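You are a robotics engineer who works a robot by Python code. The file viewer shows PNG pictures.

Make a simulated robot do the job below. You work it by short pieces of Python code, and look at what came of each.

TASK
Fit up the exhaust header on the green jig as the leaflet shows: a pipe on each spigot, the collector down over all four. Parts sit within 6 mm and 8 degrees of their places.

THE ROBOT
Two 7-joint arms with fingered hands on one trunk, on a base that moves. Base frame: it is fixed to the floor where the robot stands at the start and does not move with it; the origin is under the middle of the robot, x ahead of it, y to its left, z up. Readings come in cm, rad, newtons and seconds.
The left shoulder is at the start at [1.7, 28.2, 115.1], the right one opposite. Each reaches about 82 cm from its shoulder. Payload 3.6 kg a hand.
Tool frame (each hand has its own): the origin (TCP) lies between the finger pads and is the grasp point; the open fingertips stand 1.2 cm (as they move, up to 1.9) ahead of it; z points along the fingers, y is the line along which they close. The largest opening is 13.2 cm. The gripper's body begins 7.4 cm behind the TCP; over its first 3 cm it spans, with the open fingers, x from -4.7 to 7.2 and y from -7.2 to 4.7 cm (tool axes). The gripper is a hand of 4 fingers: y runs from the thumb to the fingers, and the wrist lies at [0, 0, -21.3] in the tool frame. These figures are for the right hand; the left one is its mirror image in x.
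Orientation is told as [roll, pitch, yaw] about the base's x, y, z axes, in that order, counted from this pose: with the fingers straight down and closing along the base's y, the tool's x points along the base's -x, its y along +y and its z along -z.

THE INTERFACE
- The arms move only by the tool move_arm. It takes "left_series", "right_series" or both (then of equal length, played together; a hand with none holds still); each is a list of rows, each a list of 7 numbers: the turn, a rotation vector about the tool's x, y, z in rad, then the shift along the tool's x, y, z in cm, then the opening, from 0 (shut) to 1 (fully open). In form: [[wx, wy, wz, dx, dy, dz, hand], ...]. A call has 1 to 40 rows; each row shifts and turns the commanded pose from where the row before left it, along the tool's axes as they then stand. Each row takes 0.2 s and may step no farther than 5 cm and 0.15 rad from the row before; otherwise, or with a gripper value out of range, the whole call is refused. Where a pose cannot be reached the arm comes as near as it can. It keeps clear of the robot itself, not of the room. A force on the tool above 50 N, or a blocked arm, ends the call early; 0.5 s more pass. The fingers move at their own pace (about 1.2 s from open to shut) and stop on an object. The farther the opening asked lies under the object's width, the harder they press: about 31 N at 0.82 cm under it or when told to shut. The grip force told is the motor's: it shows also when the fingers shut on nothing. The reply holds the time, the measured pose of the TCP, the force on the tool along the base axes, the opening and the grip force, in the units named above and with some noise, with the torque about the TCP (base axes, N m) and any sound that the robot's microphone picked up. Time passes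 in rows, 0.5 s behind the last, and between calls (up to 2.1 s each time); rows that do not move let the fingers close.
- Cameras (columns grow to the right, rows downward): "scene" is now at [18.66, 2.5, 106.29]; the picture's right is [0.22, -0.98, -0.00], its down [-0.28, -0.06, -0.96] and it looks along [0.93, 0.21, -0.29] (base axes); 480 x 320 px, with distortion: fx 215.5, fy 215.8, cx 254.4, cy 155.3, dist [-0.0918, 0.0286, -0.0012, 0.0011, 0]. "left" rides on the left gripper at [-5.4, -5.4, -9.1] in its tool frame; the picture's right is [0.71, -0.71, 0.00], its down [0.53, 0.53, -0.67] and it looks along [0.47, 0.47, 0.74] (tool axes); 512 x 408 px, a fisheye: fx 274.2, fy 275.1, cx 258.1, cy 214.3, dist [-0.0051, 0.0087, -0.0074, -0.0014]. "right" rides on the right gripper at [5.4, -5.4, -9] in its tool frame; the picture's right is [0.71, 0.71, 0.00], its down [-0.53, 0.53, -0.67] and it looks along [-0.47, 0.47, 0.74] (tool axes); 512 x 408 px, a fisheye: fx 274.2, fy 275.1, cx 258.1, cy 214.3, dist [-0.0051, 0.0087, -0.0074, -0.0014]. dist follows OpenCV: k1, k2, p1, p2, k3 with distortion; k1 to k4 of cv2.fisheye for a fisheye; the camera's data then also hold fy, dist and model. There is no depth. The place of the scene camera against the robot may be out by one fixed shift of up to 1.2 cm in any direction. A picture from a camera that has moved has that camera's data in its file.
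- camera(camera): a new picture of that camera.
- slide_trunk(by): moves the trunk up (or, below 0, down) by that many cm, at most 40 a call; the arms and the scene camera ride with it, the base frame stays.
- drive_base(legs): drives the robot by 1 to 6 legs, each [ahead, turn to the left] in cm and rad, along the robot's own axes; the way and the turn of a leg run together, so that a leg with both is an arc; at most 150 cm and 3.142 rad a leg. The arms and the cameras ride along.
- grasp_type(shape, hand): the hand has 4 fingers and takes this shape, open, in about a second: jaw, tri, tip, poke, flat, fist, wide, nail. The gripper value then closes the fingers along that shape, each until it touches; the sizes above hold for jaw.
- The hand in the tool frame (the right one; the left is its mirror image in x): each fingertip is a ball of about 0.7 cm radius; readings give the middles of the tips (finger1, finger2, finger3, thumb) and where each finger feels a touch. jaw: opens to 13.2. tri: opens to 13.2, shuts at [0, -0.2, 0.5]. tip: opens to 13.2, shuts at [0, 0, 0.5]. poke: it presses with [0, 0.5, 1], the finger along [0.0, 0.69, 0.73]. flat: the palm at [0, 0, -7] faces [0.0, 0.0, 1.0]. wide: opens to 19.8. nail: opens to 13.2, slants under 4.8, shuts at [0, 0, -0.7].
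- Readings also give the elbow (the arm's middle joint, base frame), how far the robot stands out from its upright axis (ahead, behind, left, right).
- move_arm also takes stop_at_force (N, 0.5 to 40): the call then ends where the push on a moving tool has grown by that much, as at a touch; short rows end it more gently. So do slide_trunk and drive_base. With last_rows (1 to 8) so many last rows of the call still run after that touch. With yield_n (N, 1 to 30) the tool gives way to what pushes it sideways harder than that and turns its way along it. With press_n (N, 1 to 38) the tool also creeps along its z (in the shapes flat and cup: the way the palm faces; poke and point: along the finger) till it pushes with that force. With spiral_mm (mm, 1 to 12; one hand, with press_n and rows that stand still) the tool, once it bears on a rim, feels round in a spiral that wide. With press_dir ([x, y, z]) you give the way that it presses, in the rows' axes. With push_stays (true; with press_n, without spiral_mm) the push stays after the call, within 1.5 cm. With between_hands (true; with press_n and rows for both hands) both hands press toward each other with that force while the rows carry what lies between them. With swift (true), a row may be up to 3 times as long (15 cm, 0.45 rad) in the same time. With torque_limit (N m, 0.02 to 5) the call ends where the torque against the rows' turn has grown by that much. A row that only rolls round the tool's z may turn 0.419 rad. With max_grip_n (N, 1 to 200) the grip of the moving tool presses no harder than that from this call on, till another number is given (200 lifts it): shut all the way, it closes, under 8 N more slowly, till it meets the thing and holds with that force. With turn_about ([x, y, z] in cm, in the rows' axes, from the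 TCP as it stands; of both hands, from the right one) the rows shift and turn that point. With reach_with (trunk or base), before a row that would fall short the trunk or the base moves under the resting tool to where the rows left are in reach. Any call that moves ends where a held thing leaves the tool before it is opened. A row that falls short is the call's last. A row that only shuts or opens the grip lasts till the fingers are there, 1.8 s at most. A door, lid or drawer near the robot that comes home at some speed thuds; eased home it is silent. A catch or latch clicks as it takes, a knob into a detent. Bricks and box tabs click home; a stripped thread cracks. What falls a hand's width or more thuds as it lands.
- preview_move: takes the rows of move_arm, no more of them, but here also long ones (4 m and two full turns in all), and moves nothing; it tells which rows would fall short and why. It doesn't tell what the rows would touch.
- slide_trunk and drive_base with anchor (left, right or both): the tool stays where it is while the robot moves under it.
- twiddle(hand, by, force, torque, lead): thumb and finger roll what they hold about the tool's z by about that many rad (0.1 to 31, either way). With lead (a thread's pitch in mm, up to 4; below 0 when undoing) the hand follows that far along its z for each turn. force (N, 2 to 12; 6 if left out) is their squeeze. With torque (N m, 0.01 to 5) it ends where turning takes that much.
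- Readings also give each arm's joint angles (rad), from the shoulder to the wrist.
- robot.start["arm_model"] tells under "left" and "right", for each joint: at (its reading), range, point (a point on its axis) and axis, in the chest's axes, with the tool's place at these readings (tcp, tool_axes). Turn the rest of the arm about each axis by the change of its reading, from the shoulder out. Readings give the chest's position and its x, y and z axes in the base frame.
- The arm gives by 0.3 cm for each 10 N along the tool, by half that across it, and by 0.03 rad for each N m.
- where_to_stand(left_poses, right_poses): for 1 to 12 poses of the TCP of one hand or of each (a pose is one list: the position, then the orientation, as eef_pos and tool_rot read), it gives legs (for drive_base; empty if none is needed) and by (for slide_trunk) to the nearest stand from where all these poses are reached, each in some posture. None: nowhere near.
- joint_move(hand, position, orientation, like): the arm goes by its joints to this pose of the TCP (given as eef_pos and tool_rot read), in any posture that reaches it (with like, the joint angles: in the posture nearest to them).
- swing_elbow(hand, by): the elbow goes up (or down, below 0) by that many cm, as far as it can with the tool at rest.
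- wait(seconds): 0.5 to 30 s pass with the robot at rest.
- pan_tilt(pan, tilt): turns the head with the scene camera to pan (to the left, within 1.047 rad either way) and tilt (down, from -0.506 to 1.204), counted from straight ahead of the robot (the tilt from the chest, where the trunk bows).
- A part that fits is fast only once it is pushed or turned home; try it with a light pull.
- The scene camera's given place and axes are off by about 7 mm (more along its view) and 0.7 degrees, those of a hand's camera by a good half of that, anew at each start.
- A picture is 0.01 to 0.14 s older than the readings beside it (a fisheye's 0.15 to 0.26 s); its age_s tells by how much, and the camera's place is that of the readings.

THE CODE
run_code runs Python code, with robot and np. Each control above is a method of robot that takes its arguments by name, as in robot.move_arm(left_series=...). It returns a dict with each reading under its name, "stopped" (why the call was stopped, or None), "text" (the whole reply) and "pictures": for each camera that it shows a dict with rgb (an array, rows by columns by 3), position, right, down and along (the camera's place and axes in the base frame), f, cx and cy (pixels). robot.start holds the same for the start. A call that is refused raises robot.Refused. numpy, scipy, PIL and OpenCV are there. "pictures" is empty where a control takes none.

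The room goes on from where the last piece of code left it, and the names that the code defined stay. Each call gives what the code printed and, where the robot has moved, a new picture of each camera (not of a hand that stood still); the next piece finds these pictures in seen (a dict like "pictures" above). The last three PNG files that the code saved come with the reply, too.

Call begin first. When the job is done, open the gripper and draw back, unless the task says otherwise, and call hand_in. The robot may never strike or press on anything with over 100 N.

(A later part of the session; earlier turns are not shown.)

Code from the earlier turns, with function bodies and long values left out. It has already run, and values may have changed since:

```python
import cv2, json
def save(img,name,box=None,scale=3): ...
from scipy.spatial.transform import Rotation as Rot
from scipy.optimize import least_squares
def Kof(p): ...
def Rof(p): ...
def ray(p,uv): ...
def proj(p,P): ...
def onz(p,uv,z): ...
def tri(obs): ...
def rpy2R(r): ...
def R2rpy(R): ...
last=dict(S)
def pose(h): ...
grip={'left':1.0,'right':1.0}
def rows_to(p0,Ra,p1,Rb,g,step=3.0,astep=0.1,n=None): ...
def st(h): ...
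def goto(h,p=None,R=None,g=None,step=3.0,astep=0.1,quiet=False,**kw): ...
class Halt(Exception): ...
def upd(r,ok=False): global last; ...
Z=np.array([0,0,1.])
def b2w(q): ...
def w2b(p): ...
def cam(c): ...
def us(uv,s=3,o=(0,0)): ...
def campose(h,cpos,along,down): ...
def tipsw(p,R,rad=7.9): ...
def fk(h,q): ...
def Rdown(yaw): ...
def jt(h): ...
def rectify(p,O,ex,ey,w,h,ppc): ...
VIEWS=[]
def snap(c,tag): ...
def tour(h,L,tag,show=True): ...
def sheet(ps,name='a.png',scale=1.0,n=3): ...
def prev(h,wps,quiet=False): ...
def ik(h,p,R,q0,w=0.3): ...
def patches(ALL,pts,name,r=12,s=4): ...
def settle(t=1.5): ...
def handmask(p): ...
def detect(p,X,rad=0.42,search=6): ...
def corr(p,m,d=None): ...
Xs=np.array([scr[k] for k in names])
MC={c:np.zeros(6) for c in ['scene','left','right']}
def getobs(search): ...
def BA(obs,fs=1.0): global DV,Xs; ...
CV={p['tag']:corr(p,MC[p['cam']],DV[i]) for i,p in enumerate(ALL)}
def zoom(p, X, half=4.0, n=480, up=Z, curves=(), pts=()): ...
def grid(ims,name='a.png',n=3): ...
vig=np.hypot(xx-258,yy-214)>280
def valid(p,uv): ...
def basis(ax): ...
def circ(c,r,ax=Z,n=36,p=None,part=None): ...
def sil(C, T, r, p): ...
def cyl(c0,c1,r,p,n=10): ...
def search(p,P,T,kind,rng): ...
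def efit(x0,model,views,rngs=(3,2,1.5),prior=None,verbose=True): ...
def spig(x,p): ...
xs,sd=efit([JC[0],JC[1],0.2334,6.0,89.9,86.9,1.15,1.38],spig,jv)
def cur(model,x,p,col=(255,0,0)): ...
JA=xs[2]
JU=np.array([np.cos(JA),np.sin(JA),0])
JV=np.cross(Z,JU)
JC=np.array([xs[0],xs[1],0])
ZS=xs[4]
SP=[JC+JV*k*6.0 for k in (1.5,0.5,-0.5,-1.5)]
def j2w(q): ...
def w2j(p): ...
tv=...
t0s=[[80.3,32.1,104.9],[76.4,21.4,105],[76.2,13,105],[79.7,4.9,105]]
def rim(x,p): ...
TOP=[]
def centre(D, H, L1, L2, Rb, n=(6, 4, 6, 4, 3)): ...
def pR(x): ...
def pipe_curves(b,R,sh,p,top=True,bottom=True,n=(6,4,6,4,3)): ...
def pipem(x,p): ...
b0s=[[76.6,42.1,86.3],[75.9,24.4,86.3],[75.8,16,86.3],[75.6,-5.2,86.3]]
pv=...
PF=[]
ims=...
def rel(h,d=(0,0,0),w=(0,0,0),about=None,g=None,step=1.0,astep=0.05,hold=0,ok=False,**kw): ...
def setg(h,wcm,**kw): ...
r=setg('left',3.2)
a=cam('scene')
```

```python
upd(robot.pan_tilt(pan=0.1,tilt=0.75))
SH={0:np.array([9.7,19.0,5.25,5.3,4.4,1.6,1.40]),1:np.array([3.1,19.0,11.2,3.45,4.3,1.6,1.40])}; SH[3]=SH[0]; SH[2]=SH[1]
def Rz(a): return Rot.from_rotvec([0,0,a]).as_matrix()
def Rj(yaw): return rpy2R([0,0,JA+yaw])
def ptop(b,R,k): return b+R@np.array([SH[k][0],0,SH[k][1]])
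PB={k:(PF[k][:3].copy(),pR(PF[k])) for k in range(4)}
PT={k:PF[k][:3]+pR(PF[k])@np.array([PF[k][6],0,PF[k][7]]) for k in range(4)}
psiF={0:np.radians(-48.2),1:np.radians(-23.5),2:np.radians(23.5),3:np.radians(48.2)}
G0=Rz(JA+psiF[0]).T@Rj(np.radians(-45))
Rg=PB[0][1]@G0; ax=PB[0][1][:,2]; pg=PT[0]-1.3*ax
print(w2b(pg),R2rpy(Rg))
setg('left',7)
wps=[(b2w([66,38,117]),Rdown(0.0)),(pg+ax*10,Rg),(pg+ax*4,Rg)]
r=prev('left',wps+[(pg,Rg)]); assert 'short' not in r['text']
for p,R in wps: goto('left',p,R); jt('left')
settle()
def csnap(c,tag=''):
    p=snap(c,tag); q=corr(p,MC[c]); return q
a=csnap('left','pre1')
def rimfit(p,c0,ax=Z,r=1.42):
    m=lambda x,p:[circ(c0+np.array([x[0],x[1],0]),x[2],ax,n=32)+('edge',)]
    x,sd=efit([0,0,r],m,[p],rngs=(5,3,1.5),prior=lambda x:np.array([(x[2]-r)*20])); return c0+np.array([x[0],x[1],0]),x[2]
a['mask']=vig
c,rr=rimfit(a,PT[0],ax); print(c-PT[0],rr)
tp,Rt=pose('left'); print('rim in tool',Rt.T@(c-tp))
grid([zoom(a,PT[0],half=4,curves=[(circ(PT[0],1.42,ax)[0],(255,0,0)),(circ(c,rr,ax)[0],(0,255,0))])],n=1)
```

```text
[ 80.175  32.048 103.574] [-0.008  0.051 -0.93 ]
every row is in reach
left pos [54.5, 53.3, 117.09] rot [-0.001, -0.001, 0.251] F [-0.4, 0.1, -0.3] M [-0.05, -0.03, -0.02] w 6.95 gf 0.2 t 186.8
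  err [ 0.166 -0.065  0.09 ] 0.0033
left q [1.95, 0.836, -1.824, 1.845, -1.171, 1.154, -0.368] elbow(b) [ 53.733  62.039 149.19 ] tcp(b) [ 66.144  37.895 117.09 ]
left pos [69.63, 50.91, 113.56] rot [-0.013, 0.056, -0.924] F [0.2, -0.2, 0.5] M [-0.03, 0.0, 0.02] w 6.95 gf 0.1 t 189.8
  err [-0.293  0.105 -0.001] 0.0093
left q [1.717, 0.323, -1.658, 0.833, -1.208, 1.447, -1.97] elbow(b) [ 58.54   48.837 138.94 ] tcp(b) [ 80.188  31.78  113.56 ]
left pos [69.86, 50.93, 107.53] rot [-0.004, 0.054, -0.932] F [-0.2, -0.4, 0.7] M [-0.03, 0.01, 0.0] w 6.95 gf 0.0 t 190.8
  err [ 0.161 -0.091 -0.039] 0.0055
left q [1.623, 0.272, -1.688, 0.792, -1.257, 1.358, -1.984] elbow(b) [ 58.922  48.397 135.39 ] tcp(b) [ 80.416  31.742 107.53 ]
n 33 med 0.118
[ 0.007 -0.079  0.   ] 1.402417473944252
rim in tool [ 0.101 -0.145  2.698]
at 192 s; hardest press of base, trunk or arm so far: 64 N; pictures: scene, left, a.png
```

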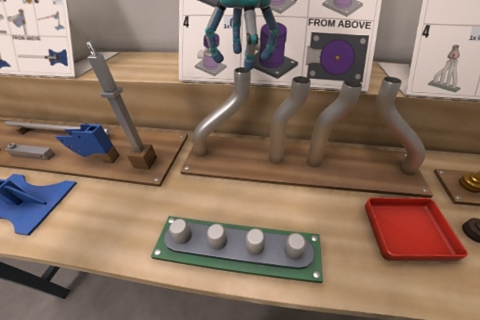

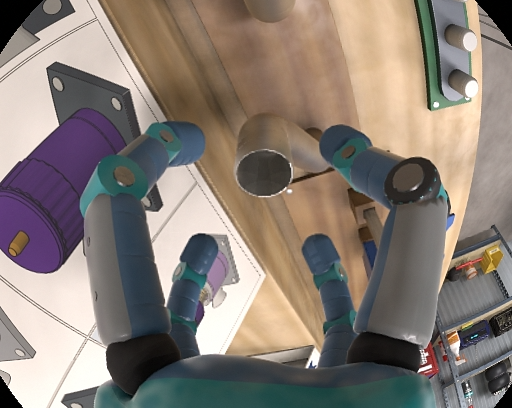

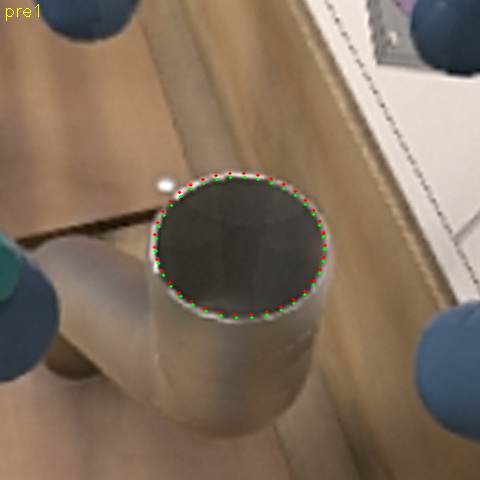

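```python
for c in ['right','left']:
    L=[p for p in VIEWS if p['cam']==c]
    pt_=np.mean([p['Rt'].T@(p['position']-p['tcp']) for p in L],0); Rt_=Rot.from_matrix([p['Rt'].T@Rof(p) for p in L]).mean().as_matrix()
    print(c,pt_,len(L)); print(Rt_)
nomR=lambda s:(lambda a:np.stack([np.array([1,s,0])/np.sqrt(2),np.cross(a,np.array([1,s,0])/np.sqrt(2)),a],1))(np.array([-s*0.4716,0.4716,0.7451])/np.linalg.norm([0.4716,0.4716,0.7451]))
print(nomR(1),nomR(-1))
CN={'right':(np.array([5.39,-5.39,-9.12]),nomR(1)),'left':(np.array([-5.39,-5.39,-9.12]),nomR(-1))}
CC={c:(CN[c][0]+CN[c][1]@MC[c][:3],CN[c][1]@Rot.from_rotvec(MC[c][3:]).as_matrix()) for c in CN}
def toolof(q):
    c=q['cam']; R=Rof(q)@CC[c][1].T; return q['position']-R@CC[c][0],R
tp,Rt=toolof(a); c,rr=rimfit(a,PT[0],ax); e=Rt.T@(c-tp); print('rim in tool',e)
rel('left',Rt@np.array([e[0],e[1],0]),step=0.3)
rel('left',Rt@np.array([0,0,e[2]+1.3]),step=0.8,stop_at_force=6); settle(); st('left')
a=csnap('left','pre1b'); a['mask']=vig
tp,Rt=toolof(a); c,rr=rimfit(a,PT[0],ax); print('rim in tool',Rt.T@(c-tp),rr)
```

```text
right [ 5.387 -5.412 -9.143] 14
[[ 0.707 -0.526 -0.472]
 [ 0.707  0.526  0.472]
 [-0.    -0.668  0.744]]
left [-5.408 -5.369 -9.119] 9
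[[ 0.707  0.526  0.473]
 [-0.707  0.526  0.472]
 [-0.    -0.668  0.744]]
[[ 0.707 -0.527 -0.472]
 [ 0.707  0.527  0.472]
 [ 0.    -0.667  0.745]] [[ 0.707  0.527  0.472]
 [-0.707  0.527  0.472]
 [ 0.    -0.667  0.745]]
n 33 med 0.118
rim in tool [ 0.015 -0.158  2.66 ]
left pos [69.64, 50.87, 103.56] rot [-0.005, 0.05, -0.931] F [-0.8, 0.3, 0.0] M [0.02, -0.02, -0.02] w 6.95 gf 0.1 t 196.2
n 33 med 0.094
rim in tool [ 0.016 -0.082 -1.342] 1.3950235919176983
at 196 s; hardest press of base, trunk or arm so far: 64 N; pictures: scene, left
```

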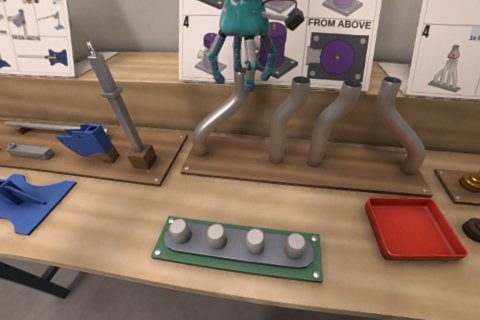

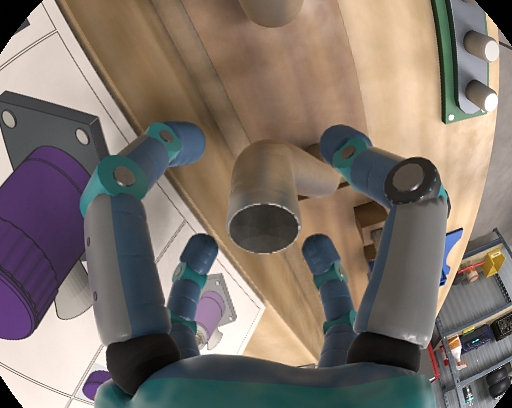

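```python
setg('left',4.2); r=setg('left',0); settle(1.0); print(r['text'].split('right_eef')[0]); st('left'); print(last['left_mean force'])
a=csnap('left','g1'); b=csnap('scene','g1s')
```

```text
time: 198.6
left_eef_pos: [69.65, 50.88, 103.51]
left_tool_rot: [-0.007, 0.053, -0.93]
left_force: [-0.9, 0.7, 0.3]
left_mean force: [-0.02, -0.17, 0.01]
left_moment: [0.02, 0.01, -0.07]
left_grip_width: 2.49
left_grasp_force: 31.0
left_shape: jaw
left_fingertips: [[-1.76, 0.08, 0.46], [0.05, 2.13, 0.46], [2.09, -0.01, 0.39], [-0.03, -1.72, 0.52]]
left_touch: [[-1.44, 0.14, 0.47], [0.0, 1.77, 0.51], [1.74, 0.11, 0.56], [0.08, -1.37, 0.5]]
left_joint angles: [1.56, 0.234, -1.705, 0.752, -1.285, 1.306, -1.995]
left_elbow: [44.68, 61.01, 133.03]

left pos [69.52, 50.98, 103.57] rot [-0.008, 0.049, -0.932] F [-0.1, 0.3, 0.2] M [0.08, -0.01, 0.0] w 2.51 gf 30.6 t 199.6
[-0.07, 0.49, -0.05]
at 200 s; hardest press of base, trunk or arm so far: 64 N; pictures: scene, left
```

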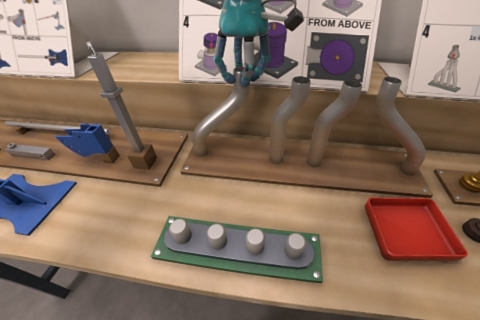

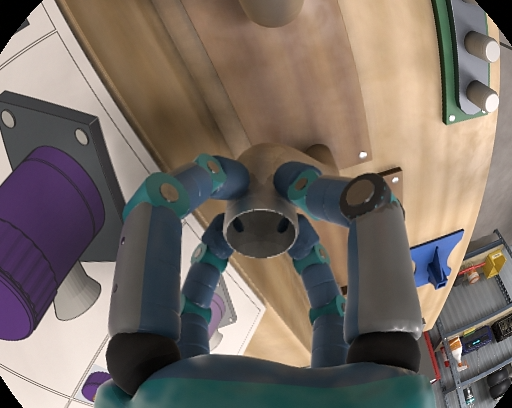

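```python
def ft(h,t=1.0):
    upd(robot.wait(seconds=t)); print(h,'F',last.get(h+'_mean force'),'M',last[h+'_moment'],'pos',np.round(w2j(last[h+'_eef_pos']),2),'w',last[h+'_grip_width'])
rel('left',Z*0.15,w=[-PF[0][4],-PF[0][5],0],about=PB[0][0],step=0.3,stop_at_force=8); ft('left')
rel('left',Z*1.5,step=0.3,stop_at_force=8); ft('left')
rel('left',Z*3.5,step=0.5,stop_at_force=8); ft('left'); st('left')
```

```text
left F [-0.21, 0.85, -2.33] M [0.05, 0.01, -0.04] pos [ 24.42   3.25 104.17] w 2.51
left F [-0.23, 0.77, -2.51] M [0.06, 0.0, -0.03] pos [ 24.31   3.45 105.68] w 2.5
left F [0.04, -0.1, -2.47] M [-0.07, -0.06, 0.02] pos [ 24.3    3.32 109.25] w 2.47
left pos [68.94, 51.69, 109.25] rot [-0.004, -0.008, -0.932] F [0.4, 0.0, -2.2] M [-0.07, -0.06, 0.02] w 2.47 gf 31.0 t 207.3
at 207 s; hardest press of base, trunk or arm so far: 64 N; pictures: scene, left
```

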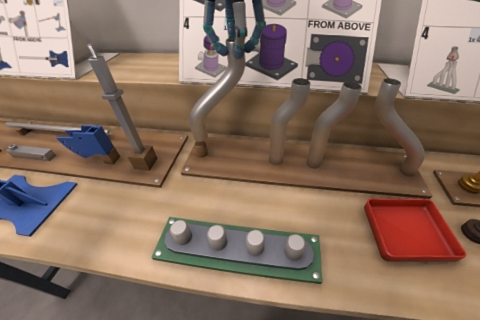

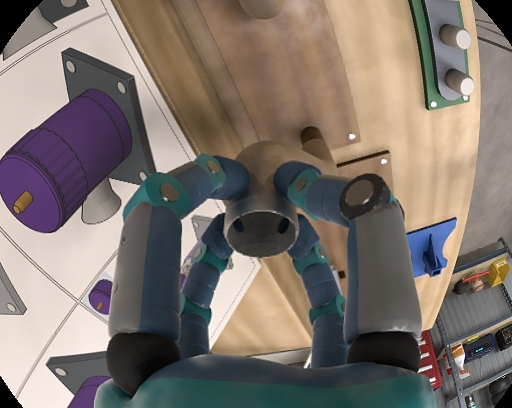

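```python
# pipe pose in the tool frame, first guess
INH={'left':(np.array([0.16,0.2,-1.3])-G0.T@np.array([9.7,0,19.0]),G0.T)}
def tool_for(h,b,Rp):
    bi,Ri=INH[h]; R=Rp@Ri.T; return b-R@bi,R
rel('left',Z*2.5,step=1)
p,R=tool_for('left',SP[0]+Z*(ZS+3.5),Rz(JA+psiF[0])); print(w2j(p))
goto('left',p,R,step=1.5,astep=0.05); jt('left')
wps=[(b2w([56,-2,112]),Rdown(-3.6)),(b2w([58,4,106]),Rdown(-5.4)),(b2w([58,8,98]),Rdown(-5.4))]
r=prev('right',wps); assert 'short' not in r['text']
for p,R in wps: goto('right',p,R,quiet=True)
jt('right'); upd(robot.pan_tilt(pan=0.2,tilt=0.8)); settle()
def loc(q,verbose=True):
    obs=[]
    for X in Xs:
        uv=proj(q,X)
        if not valid(q,uv[None])[0]: continue
        r=detect(q,X,search=2.5)
        if r is not None: obs.append((X,r[0]))
    if not obs: return q
    X=np.array([o[0] for o in obs]); uv=np.array([o[1] for o in obs])
    def f(d): return np.r_[((np.atleast_2d(proj(corr(q,np.zeros(6),d),X))-uv)/0.25).ravel(),d/np.array([.07]*3+[.0015]*3)]
    s=least_squares(f,np.zeros(6),loss='soft_l1',x_scale=[.07]*3+[.0015]*3)
    if verbose: print('loc',q['cam'],len(obs),s.x[:3],s.x[3:]*1000,'res',np.round(np.abs(s.fun[:-6]).reshape(-1,2).max(1)*0.25,1))
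    return corr(q,np.zeros(6),s.x)
def look(cs,tag=''):
    out=[]
    for c in cs:
        q=csnap(c,tag+c[0])
        if c!='scene' and last[c+'_grip_width']<10: q['mask']=MASK_SHUT
        out.append(loc(q))
    return out
mk=np.zeros((408,512),np.uint8)
cv2.fillPoly(mk,[np.array([(108,340),(118,205),(150,168),(205,150),(250,160),(275,160),(305,162),(385,170),(408,205),(428,345),(440,408),(90,408)])],1); MASK_SHUT=(mk>0)|vig
vs=look(['scene','right','left'],'h1')
```

```text
[  6.437   1.514 111.774]
left pos [51.85, 45.88, 111.82] rot [0.002, -0.003, -0.553] F [-1.0, -0.4, -2.6] M [-0.04, -0.08, 0.03] w 2.43 gf 30.6 t 211.5
  err [-0.131  0.076  0.046] 0.0037
left q [1.868, 0.637, -1.773, 1.901, -1.321, 1.089, -0.885] elbow(b) [ 56.504  56.835 146.27 ] tcp(b) [ 61.715  31.379 111.82 ]
every row is in reach
right q [1.206, 0.829, -1.573, 2.079, -1.934, 1.265, 2.253] elbow(b) [ 55.286 -18.816 128.8  ] tcp(b) [58.033  8.004 97.95 ]
loc scene 6 [ 0.025 -0.138  0.031] [ 0.911  0.734 -0.089] res [0.1 0.4 0.3 0.2 0.3 1.4]
loc right 4 [0.031 0.044 0.013] [ 0.39  -0.169  2.055] res [0.9 0.1 0.2 0.3]
loc left 1 [-0.035 -0.003 -0.015] [-0.213  0.66   0.349] res [0.1]
at 223 s; hardest press of base, trunk or arm so far: 64 N; pictures: scene, right, left
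```

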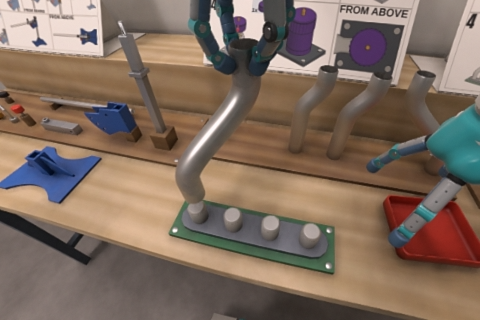

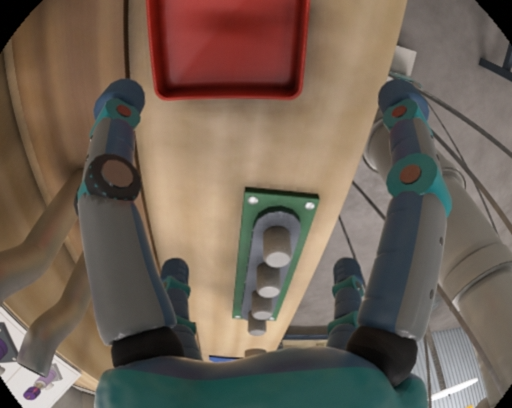

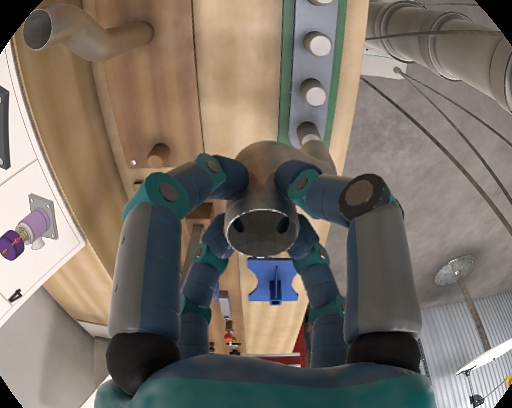

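```python
pO,RO=campose('right',b2w([56.5,5,107]),b2w([0.03,1,-0.22]),Z); print(w2b(pO)); print(tipsw(pO,RO))
r=prev('right',[(pO+Z*3,RO),(pO,RO)]); assert 'short' not in r['text']
rel('right',Z*3,step=2); goto('right',pO+Z*3,RO,quiet=True); goto('right',pO,RO); jt('right'); settle()
vs=look(['scene','right','left'],'h1')
def fitpipe(k,vs,b0,R0_,sig=(1.0,0.05),rngs=(5,3,2,1.5),show='a.png',top=True,hidetop=0):
    def m(x,p):
        R=Rot.from_rotvec(x[3:]).as_matrix()@R0_
        cs=pipe_curves(b0+x[:3],R,SH[k],p,top=top,n=(10,5,8,5,2))
        return cs
    x,sd=efit(np.zeros(6),m,vs,rngs=rngs,prior=lambda x:np.r_[x[:3]/sig[0],x[3:]/sig[1]]*0.3)
    b=b0+x[:3]; R=Rot.from_rotvec(x[3:]).as_matrix()@R0_
    axj=np.array([R[:,2]@JU,R[:,2]@JV]); psi=np.degrees(np.arctan2(R[:,0]@JV,R[:,0]@JU))
    print('pipe',k,'foot',w2j(b),'top',w2j(ptop(b,R,k)),'lean deg',np.degrees(axj),'psi',round(psi,2),'sd',sd[:3],np.degrees(sd[3:]))
    if show: grid([zoom(p,(b+ptop(b,R,k))/2,half=12,curves=cur(m,x,p)) for p in vs]+[zoom(p,b,half=4,curves=cur(m,x,p)+cur(spig,xs,p,(0,255,0))) for p in vs],show,n=len(vs))
    return b,R
def held(h,q=None):
    tp,Rt=pose(h) if q is None else toolof(q); return tp+Rt@INH[h][0],Rt@INH[h][1]
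b,R=fitpipe(0,vs,*held('left',vs[2]))
print('guess',w2j(held('left',vs[2])[0]))
```

```text
[ 56.883  16.477 104.108]
[[ 51.183  12.826  99.862]
 [ 51.466  21.894 106.382]
 [ 62.633  21.527 106.406]
 [ 62.349  12.46   99.886]]
every row is in reach
right pos [50.9, 30.21, 103.92] rot [0.47, -0.427, 0.901] F [-0.1, -0.2, -0.2] M [-0.04, -0.01, 0.02] w 13.2 gf 0.1 t 227.0
  err [-0.017 -0.031 -0.188] 0.0026
right q [1.025, 0.977, -1.349, 2.225, -1.922, 0.794, 2.288] elbow(b) [ 51.115 -24.056 126.93 ] tcp(b) [ 56.858  16.451 103.92 ]
loc scene 7 [-0.003 -0.141  0.051] [0.344 0.001 0.701] res [0.  0.3 0.2 0.3 0.3 0.4 1.4]
loc right 4 [-0.032 -0.004  0.02 ] [0.234 0.575 0.463] res [0.1 0.1 0.1 0.1]
loc left 1 [-0.032 -0.003 -0.015] [-0.214  0.603  0.315] res [0.1]
code35:23: RuntimeWarning: invalid value encountered in sqrt
  k=r/D; return np.vstack([C+r*(k*d+np.sqrt(1-k*k)*s),C+r*(k*d-np.sqrt(1-k*k)*s)]),np.vstack([T,-T])
n 209 med 0.288
pipe 0 foot [ 0.227  8.613 93.809] top [  6.305   1.89  113.121] lean deg [-1.602  1.115] psi -47.02 sd [0.018 0.02  0.019] [0.367 0.277 0.664]
guess [-0.087  9.178 94.198]
at 228 s; hardest press of base, trunk or arm so far: 64 N; pictures: scene, right, a.png
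```

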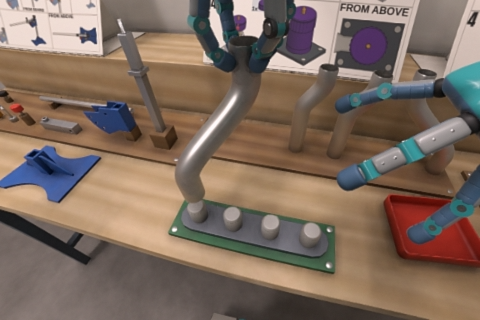

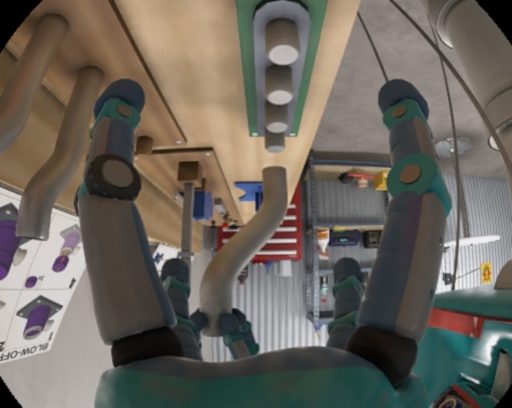

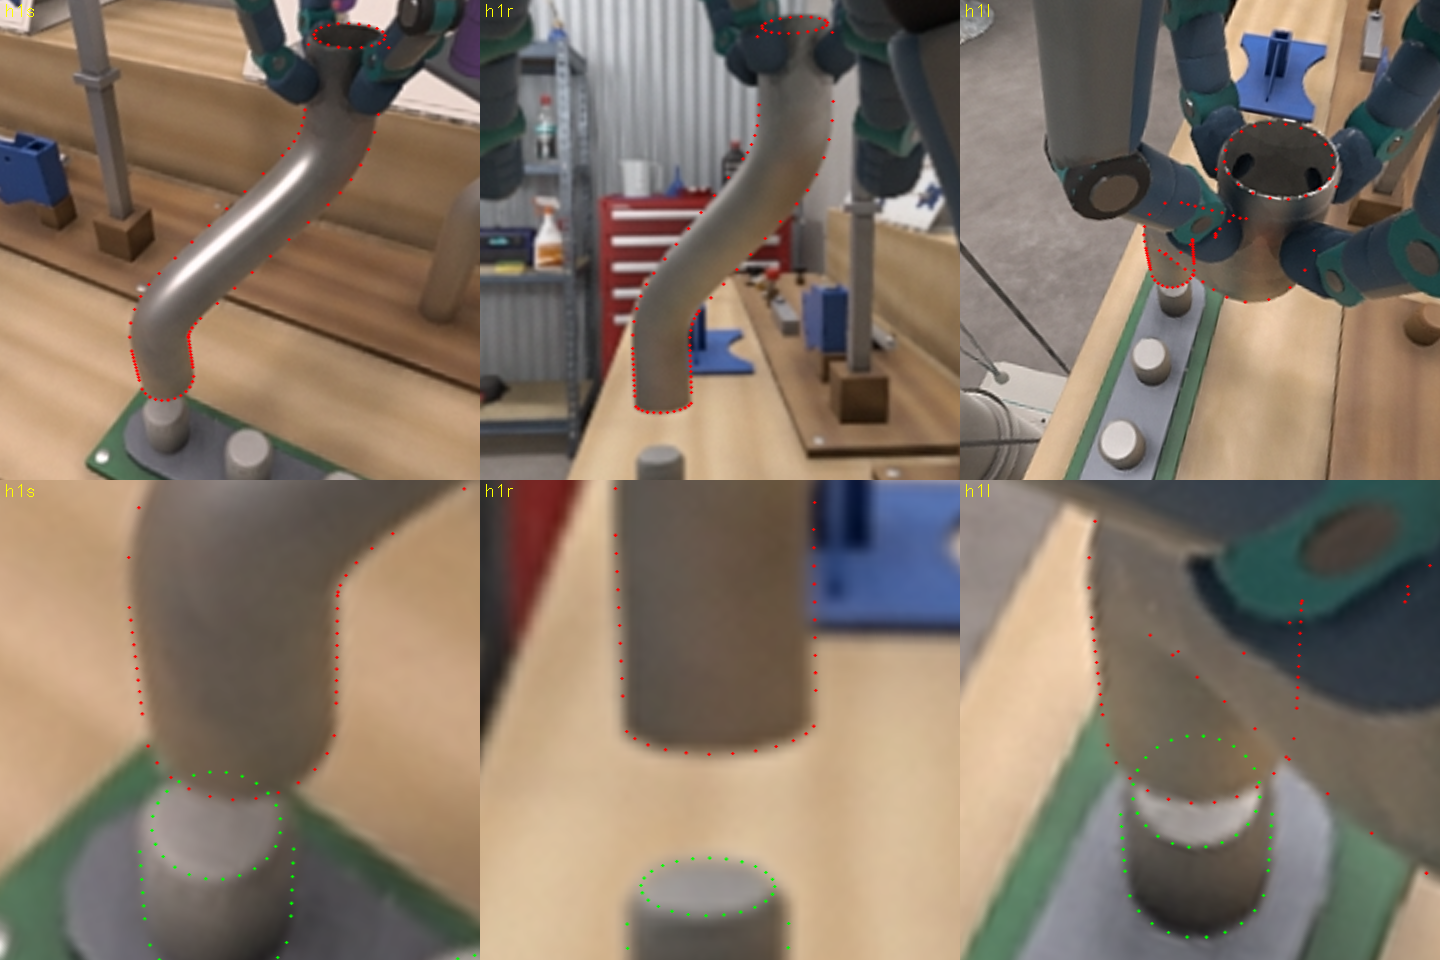

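```python
import warnings; warnings.filterwarnings('ignore')
def correct(h,k,b,R,bt,Rt_,**kw):
    w=Rot.from_matrix(Rt_@R.T).as_rotvec()
    rel(h,bt-b,w=w,about=b,step=kw.pop('step',0.5),astep=0.02,**kw)
    return bt,Rt_
psiF[0]=np.radians(-47.0)
b,R=correct('left',0,b,R,SP[0]+Z*(ZS+0.8),Rz(JA+psiF[0])); settle()
vs=look(['scene','right','left'],'h1'); b,R=fitpipe(0,vs,b,R,rngs=(3,2,1.5)); ft('left',0.5)
```

```text
loc scene 7 [ 0.001 -0.139  0.039] [ 0.204 -0.016  0.594] res [0.1 0.3 0.2 0.3 0.3 0.1 1.2]
loc right 4 [-0.03  -0.011  0.021] [0.175 0.558 0.431] res [0.1 0.1 0.1 0.1]
loc left 1 [ 0.005 -0.007 -0.003] [-0.13  -0.047 -0.093] res [0.]
n 207 med 0.308
pipe 0 foot [ 0.139  9.074 91.212] top [  6.671   2.062 110.272] lean deg [-0.098  0.392] psi -47.41 sd [0.022 0.025 0.019] [0.362 0.264 0.609]
left F [0.06, 0.11, -2.57] M [-0.06, -0.07, 0.01] pos [  6.71   1.62 108.98] w 2.45
at 232 s; hardest press of base, trunk or arm so far: 64 N; pictures: scene, left, a.png
```

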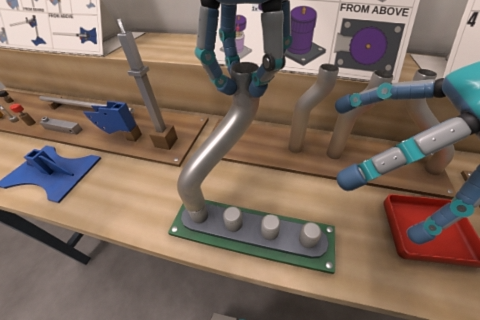

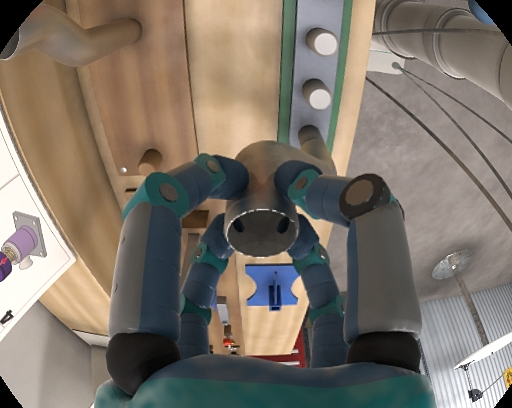

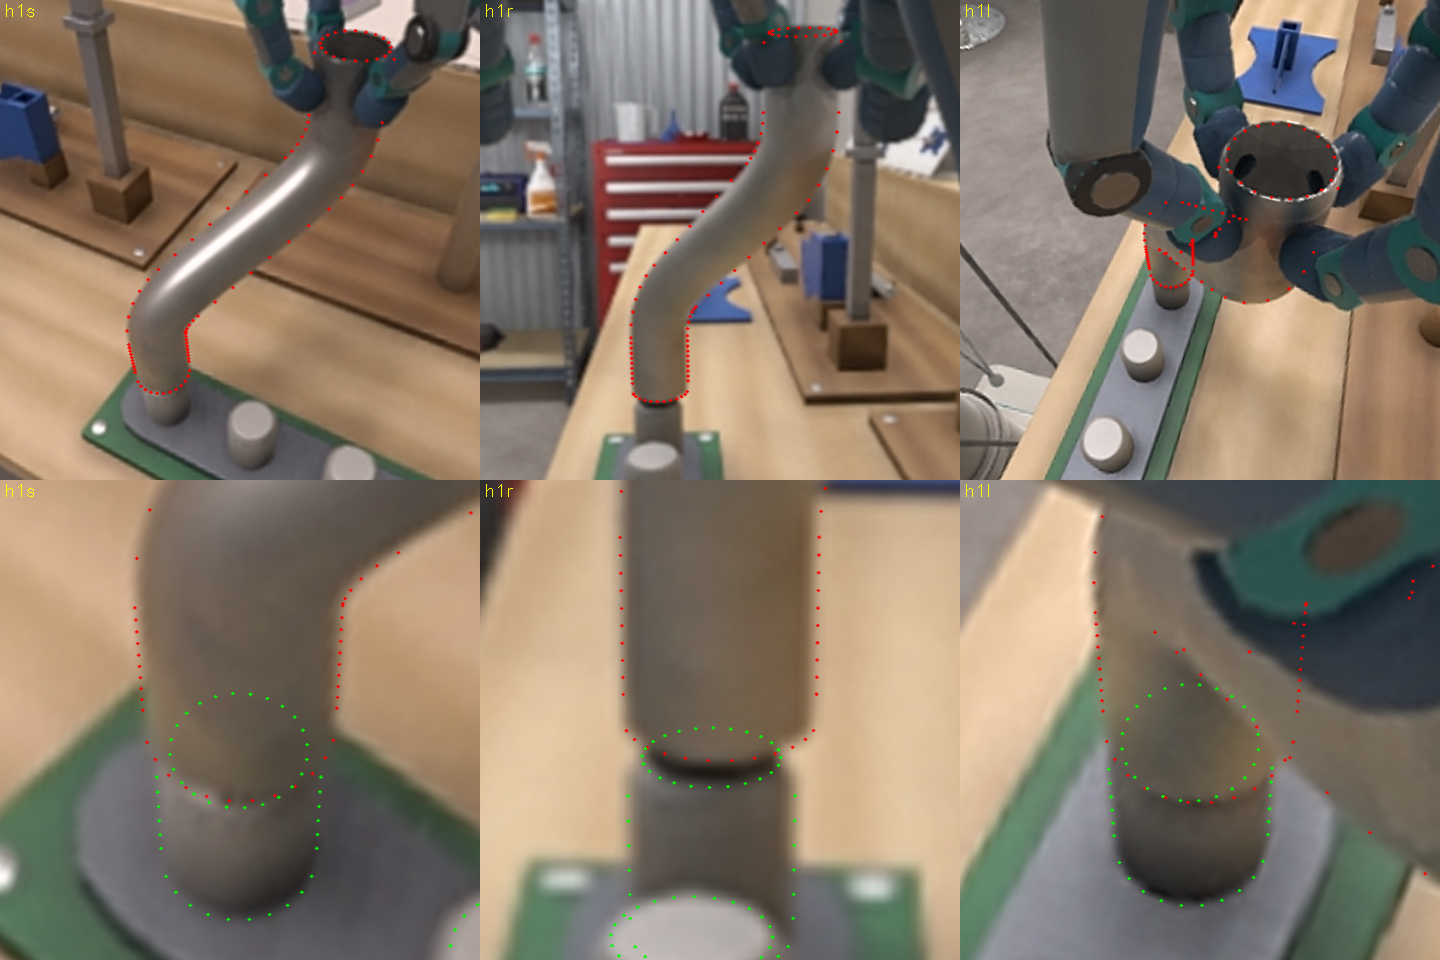

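```python
rel('left',-0.13*JU-0.05*JV); 
r=rel('left',-Z*1.8,step=0.2,stop_at_force=4,ok=True); ft('left')
if not r['stopped']:
    r=rel('left',-Z*2.0,step=0.2,stop_at_force=4,ok=True); ft('left')
vs=look(['scene','right','left'],'h1'); b,R=fitpipe(0,vs,SP[0]+Z*(b[2]-(108.98-last['left_eef_pos'][2])),R,rngs=(3,2,1.5))
```

```text
left F [-0.15, 0.0, -2.56] M [-0.01, -0.06, -0.04] pos [  6.58   1.6  107.15] w 2.47
left F [-0.04, 0.01, -2.65] M [-0.08, -0.12, 0.02] pos [  6.48   1.43 105.26] w 2.43
loc scene 9 [ 0.005 -0.125  0.037] [-0.217  0.208  0.864] res [0.1 0.3 0.2 0.1 0.3 0.3 0.1 1.  0.8]
loc right 4 [-0.03  -0.009  0.02 ] [0.195 0.5   0.527] res [0.1 0.1 0.1 0.1]
loc left 1 [-0.001  0.008  0.007] [ 0.187 -0.034  0.062] res [0.]
n 209 med 0.262
pipe 0 foot [ 0.041  8.969 87.501] top [  6.514   1.836 106.535] lean deg [-0.343 -0.037] psi -47.23 sd [0.019 0.02  0.018] [0.347 0.227 0.666]
at 240 s; hardest press of base, trunk or arm so far: 64 N; pictures: scene, left, a.png
```

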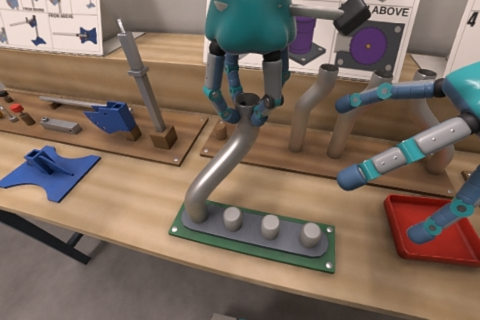

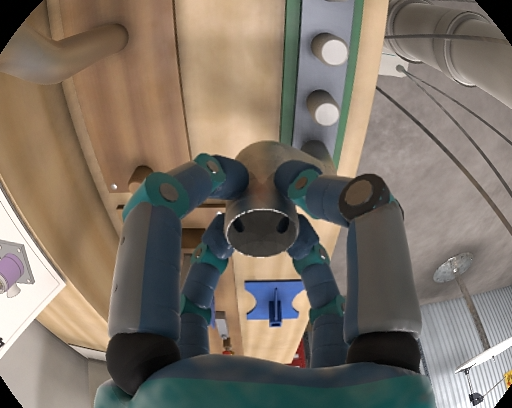

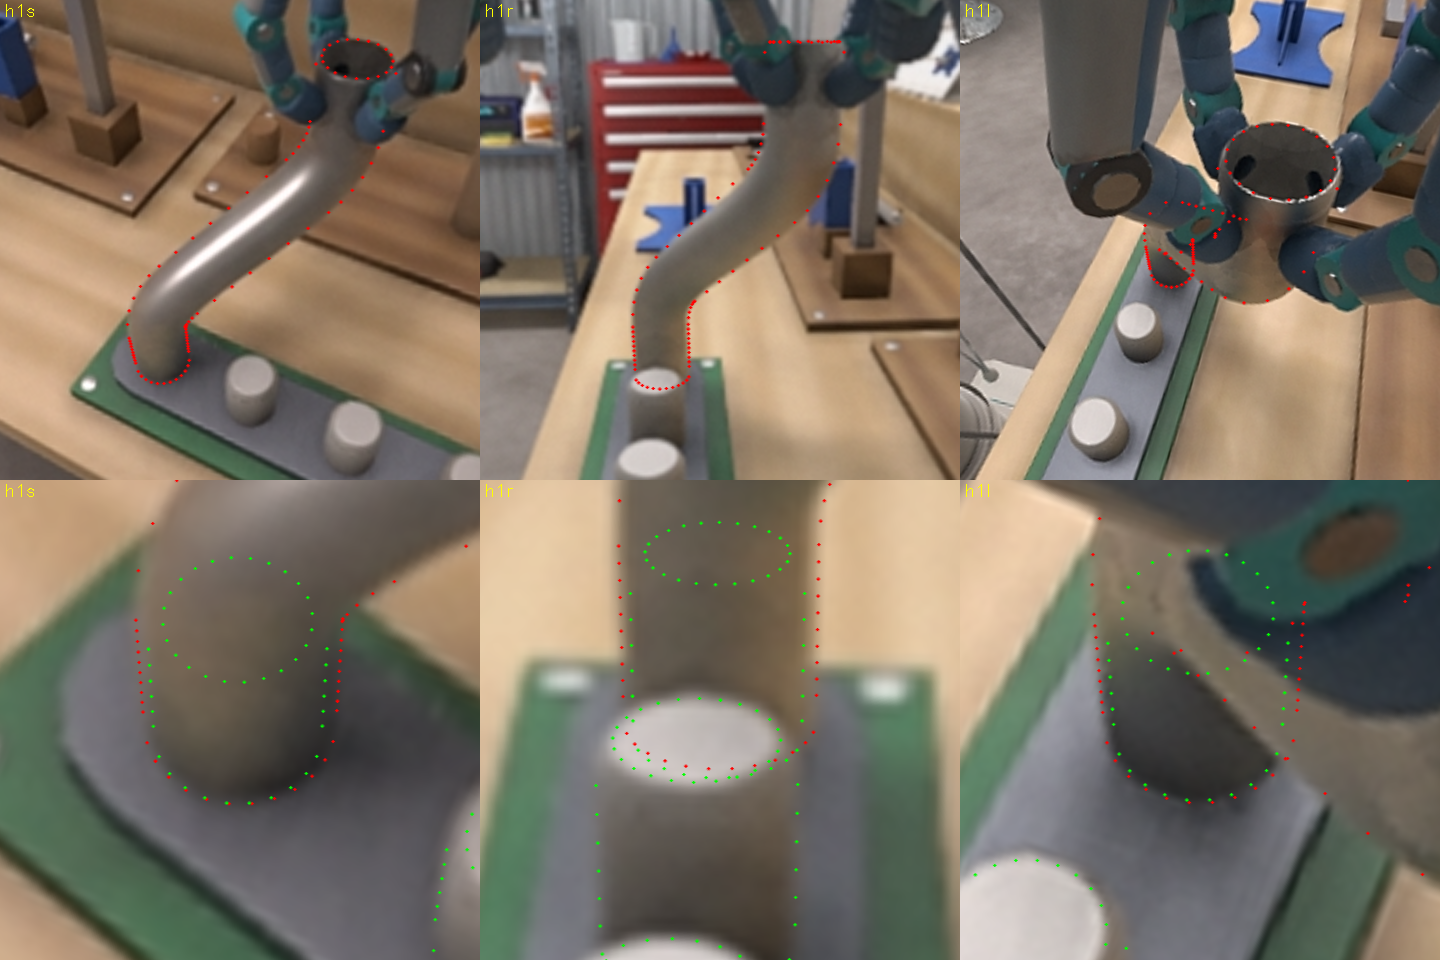

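```python
r=rel('left',-Z*0.8,step=0.08,stop_at_force=2.0,ok=True); ft('left')
vs=look(['scene','right','left'],'h1'); b,R=fitpipe(0,vs,b-Z*0.3,R,rngs=(3,2,1.5),show=None)
```

```text
STOPPED: stopped in row 6 (left hand): the force on the tool changed by as much as was asked; the commanded pose now lies on the row's line, as far along as the tool got
left F [1.18, -1.05, -0.37] M [-0.05, -0.08, 0.0] pos [  6.69   1.56 104.98] w 2.44
loc scene 9 [ 0.008 -0.13   0.037] [-0.241  0.201  0.982] res [0.1 0.3 0.2 0.  0.3 0.3 0.1 1.5 1.7]
loc right 4 [-0.03  -0.005  0.023] [0.191 0.719 0.363] res [0.1 0.1 0.1 0.1]
loc left 1 [-0.023  0.006 -0.006] [0.01  0.325 0.294] res [0.]
n 213 med 0.272
pipe 0 foot [-0.002  9.006 87.248] top [  6.583   1.892 106.251] lean deg [-0.087 -0.057] psi -47.01 sd [0.02  0.018 0.02 ] [0.339 0.237 0.641]
at 242 s; hardest press of base, trunk or arm so far: 64 N; pictures: scene
```

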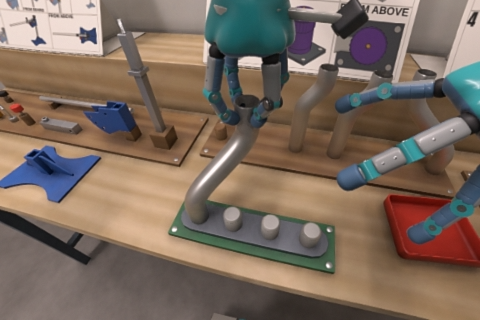

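```python
def release(h,w0=2.6,w1=6.0,n=6):
    rows=[[0,0,0,0,0,0,float(w/13.2)] for w in np.linspace(w0,w1,n)]; grip[h]=w1/13.2
    return upd(robot.move_arm(**{h+'_series':rows}))
release('left'); ft('left')
rel('left',Z*5,step=1.0,stop_at_force=4); setg('left',13.2); settle()
vs=look(['scene','right','left'],'h1'); b,R=fitpipe(0,vs,b,R,rngs=(5,3,2,1.5))
ON={0:(b,R)}
```

```text
left F [-0.03, 0.0, 0.15] M [-0.01, 0.04, 0.01] pos [  6.6    1.64 104.89] w 5.92
loc scene 9 [-0.001 -0.136  0.028] [ 0.196 -0.077  0.54 ] res [0.1 0.3 0.1 0.1 0.2 0.2 0.1 1.6 0.1]
loc right 4 [-0.024  0.003  0.017] [0.232 0.501 0.381] res [0.  0.1 0.1 0.1]
loc left 3 [-0.001  0.01  -0.067] [-0.041 -0.676  1.419] res [2.8 0.1 0.2]
n 251 med 0.289
pipe 0 foot [ 0.049  9.006 87.263] top [  6.935   1.613 106.052] lean deg [ 0.555 -1.158] psi -46.29 sd [0.018 0.019 0.025] [0.283 0.197 0.575]
at 251 s; hardest press of base, trunk or arm so far: 64 N; pictures: scene, left, a.png
```

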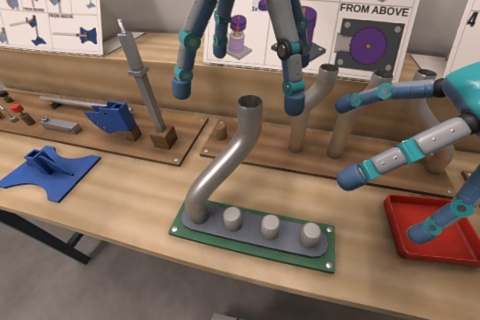

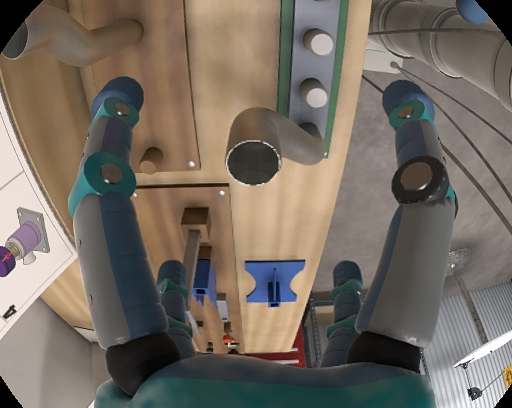

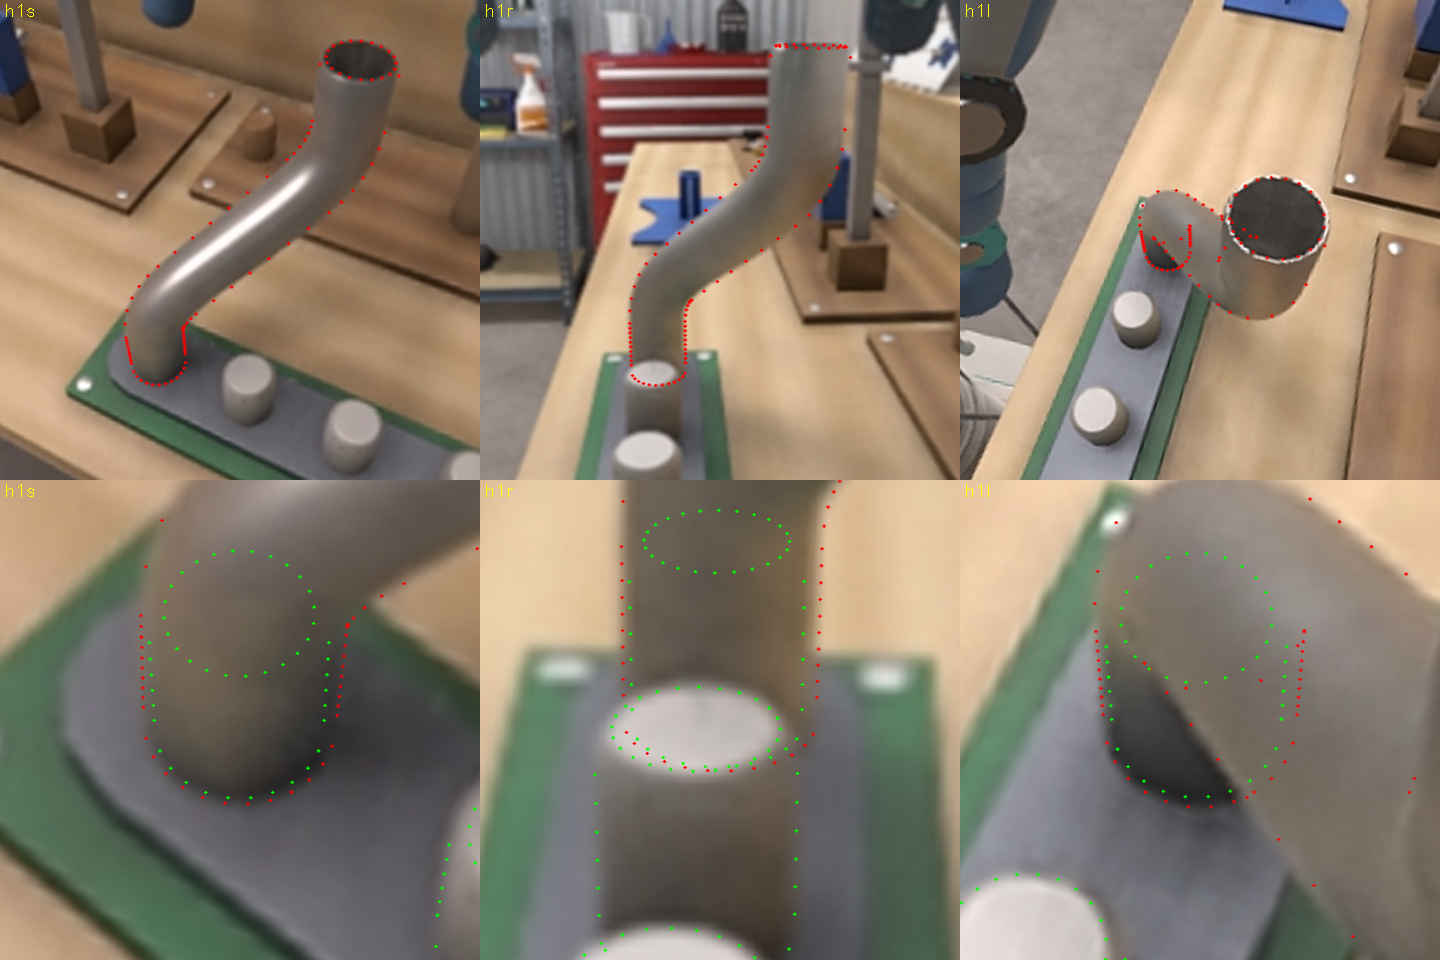

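```python
pOL,ROL=campose('left',b2w([49.5,52,107]),b2w([0.3,-1,-0.22]),Z); print(w2b(pOL)); print(tipsw(pOL,ROL))
wps=[(b2w([60,40,118]),Rdown(0.8)),(b2w([56,46,116]),Rdown(2.4)),(pOL+Z*8,ROL),(pOL,ROL)]
r=prev('left',wps)
psiF[3]=np.radians(46.7)
G3=Rz(JA+psiF[3]).T@Rj(np.radians(-135))
Rg=PB[3][1]@G3; ax=PB[3][1][:,2]; pg=PT[3]-1.3*ax
wpr=[(b2w([58,8,116]),Rdown(-5.2)),(b2w([66,4,118]),Rdown(-3.5)),(pg+ax*11,Rg),(pg+ax*4,Rg)]
r=prev('right',wpr+[(pg,Rg)])
```

```text
[ 52.808  40.957 104.194]
[[ 59.659  37.567 106.525]
 [ 48.957  34.359 106.535]
 [ 46.364  42.987  99.928]
 [ 57.066  46.195  99.918]]
left hand would fall short: row 6, 7 (row 6: joint 3, 4 at its end (1 is at the shoulder); short by 1.5 cm and 0.14 rad; another posture of the arm reaches the last pose; with reach_with the robot looks for a place from which the rows are in reach)
every row is in reach
at 251 s; hardest press of base, trunk or arm so far: 64 N; pictures: scene
```

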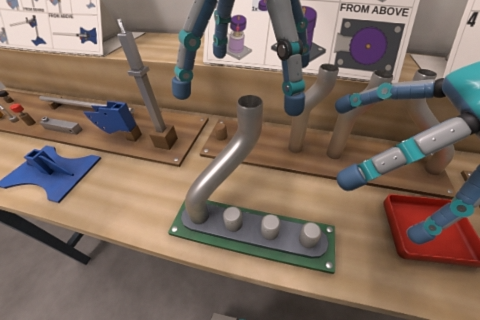

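```python
pOL,ROL=campose('left',b2w([54,56,109]),b2w([0.1,-1,-0.33]),Z); print(w2b(pOL)); print(tipsw(pOL,ROL))
wps=[(b2w([60,40,118]),Rdown(0.8)),(b2w([57,47,116]),Rdown(2.4)),(pOL+Z*6,ROL),(pOL,ROL)]
r=prev('left',wps); assert 'short' not in r['text']
for p,R in wps: goto('left',p,R,quiet=True)
jt('left')
r=prev('right',wpr+[(pg,Rg)]); assert 'short' not in r['text']
goto('right',*wpr[0],quiet=True); setg('right',7)
for p,R in wpr[1:]: goto('right',p,R,quiet=True)
jt('right'); upd(robot.pan_tilt(pan=-0.2,tilt=0.75)); settle()
def rimtool(h,c0,ax):
    a=csnap(h,'pre'); a['mask']=vig; tp,Rt=toolof(a); c,rr=rimfit(a,c0,ax); e=Rt.T@(c-tp); print('rim in tool',e,rr,'vs model',c-c0)
    return e,Rt
e,Rt=rimtool('right',PT[3],ax)
```

```text
[ 55.105  44.903 104.95 ]
[[ 61.206  40.047 106.697]
 [ 50.089  38.936 106.707]
 [ 49.122  48.565 101.125]
 [ 60.239  49.676 101.115]]
every row is in reach
left q [1.653, 1.292, -2.169, 2.33, -1.686, 0.351, 2.093] elbow(b) [ 46.392  75.547 142.5  ] tcp(b) [ 55.076  44.767 104.86 ]
every row is in reach
right q [1.368, 0.665, -1.319, 1.19, -1.607, 1.497, -1.958] elbow(b) [ 58.095 -12.809 132.66 ] tcp(b) [ 79.672   4.959 107.71 ]
n 32 med 0.315
rim in tool [-0.004  0.063  2.777] 1.451718546818999 vs model [0.065 0.063 0.   ]
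at 277 s; hardest press of base, trunk or arm so far: 64 N; pictures: scene, right, left
```

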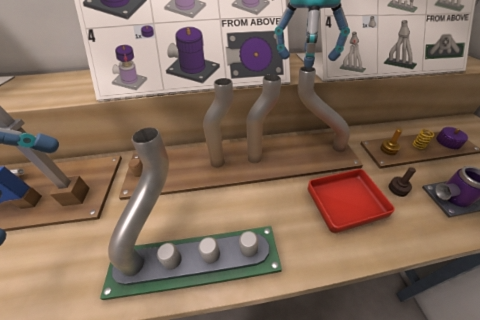

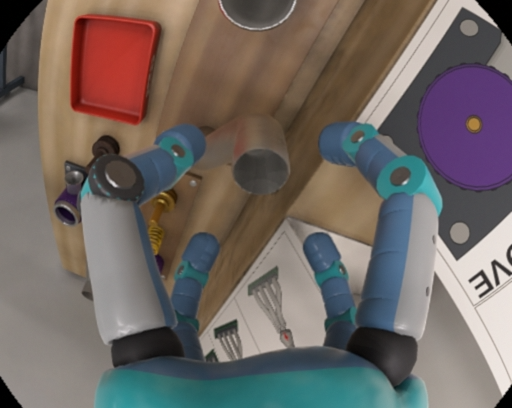

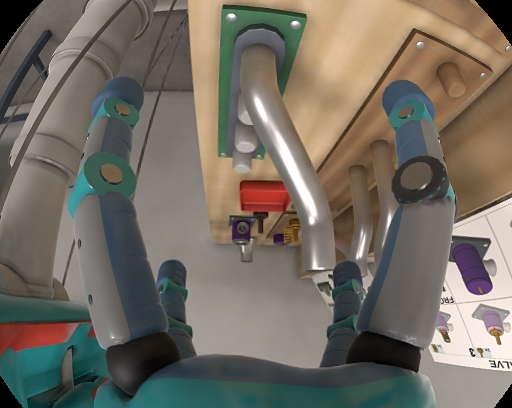

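```python
def grasp(h,k,e,Rt,depth=1.3):
    rel(h,Rt@np.array([e[0],e[1],e[2]+depth]),step=0.8,stop_at_force=6); settle()
    e2,Rt=rimtool(h,PT[k],PB[k][1][:,2])
    assert np.hypot(e2[0],e2[1])<0.3
    setg(h,4.2); setg(h,0); ft(h); print(last[h+'_fingertips'],last[h+'_grasp_force'])
grasp('right',3,e,Rt)
rel('right',Z*0.15,w=[-PF[3][4],-PF[3][5],0],about=PB[3][0],step=0.3,stop_at_force=8); ft('right',0.5)
rel('right',Z*1.5,step=0.3,stop_at_force=8); ft('right',0.5)
rel('right',Z*3.5,step=0.5,stop_at_force=8); ft('right',0.5); st('right')
```

```text
n 32 med 0.224
rim in tool [-0.003 -0.034 -1.259] 1.4277633935365186 vs model [-0.007  0.062  0.   ]
right F [-0.09, -1.39, 0.14] M [-0.03, 0.0, 0.03] pos [ 24.75 -24.61 103.59] w 2.8
[[1.81, -0.06, 0.39], [0.02, 2.11, 0.48], [-2.08, 0.05, 0.47], [0.04, -1.8, 0.38]] 21.2
right F [0.2, -0.42, -2.55] M [-0.04, -0.04, 0.01] pos [ 24.2  -25.23 104.3 ] w 2.79
right F [0.01, -0.45, -2.78] M [0.0, -0.01, 0.02] pos [ 24.35 -25.23 105.59] w 2.82
right F [-0.08, 0.04, -2.21] M [0.08, 0.03, 0.02] pos [ 24.38 -25.41 109.17] w 2.82
right pos [75.66, 23.76, 109.17] rot [-0.005, 0.005, -1.701] F [-0.6, -0.3, -2.2] M [0.08, 0.03, 0.02] w 2.82 gf 31.6 t 291.2
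at 291 s; hardest press of base, trunk or arm so far: 64 N; pictures: scene, right
```

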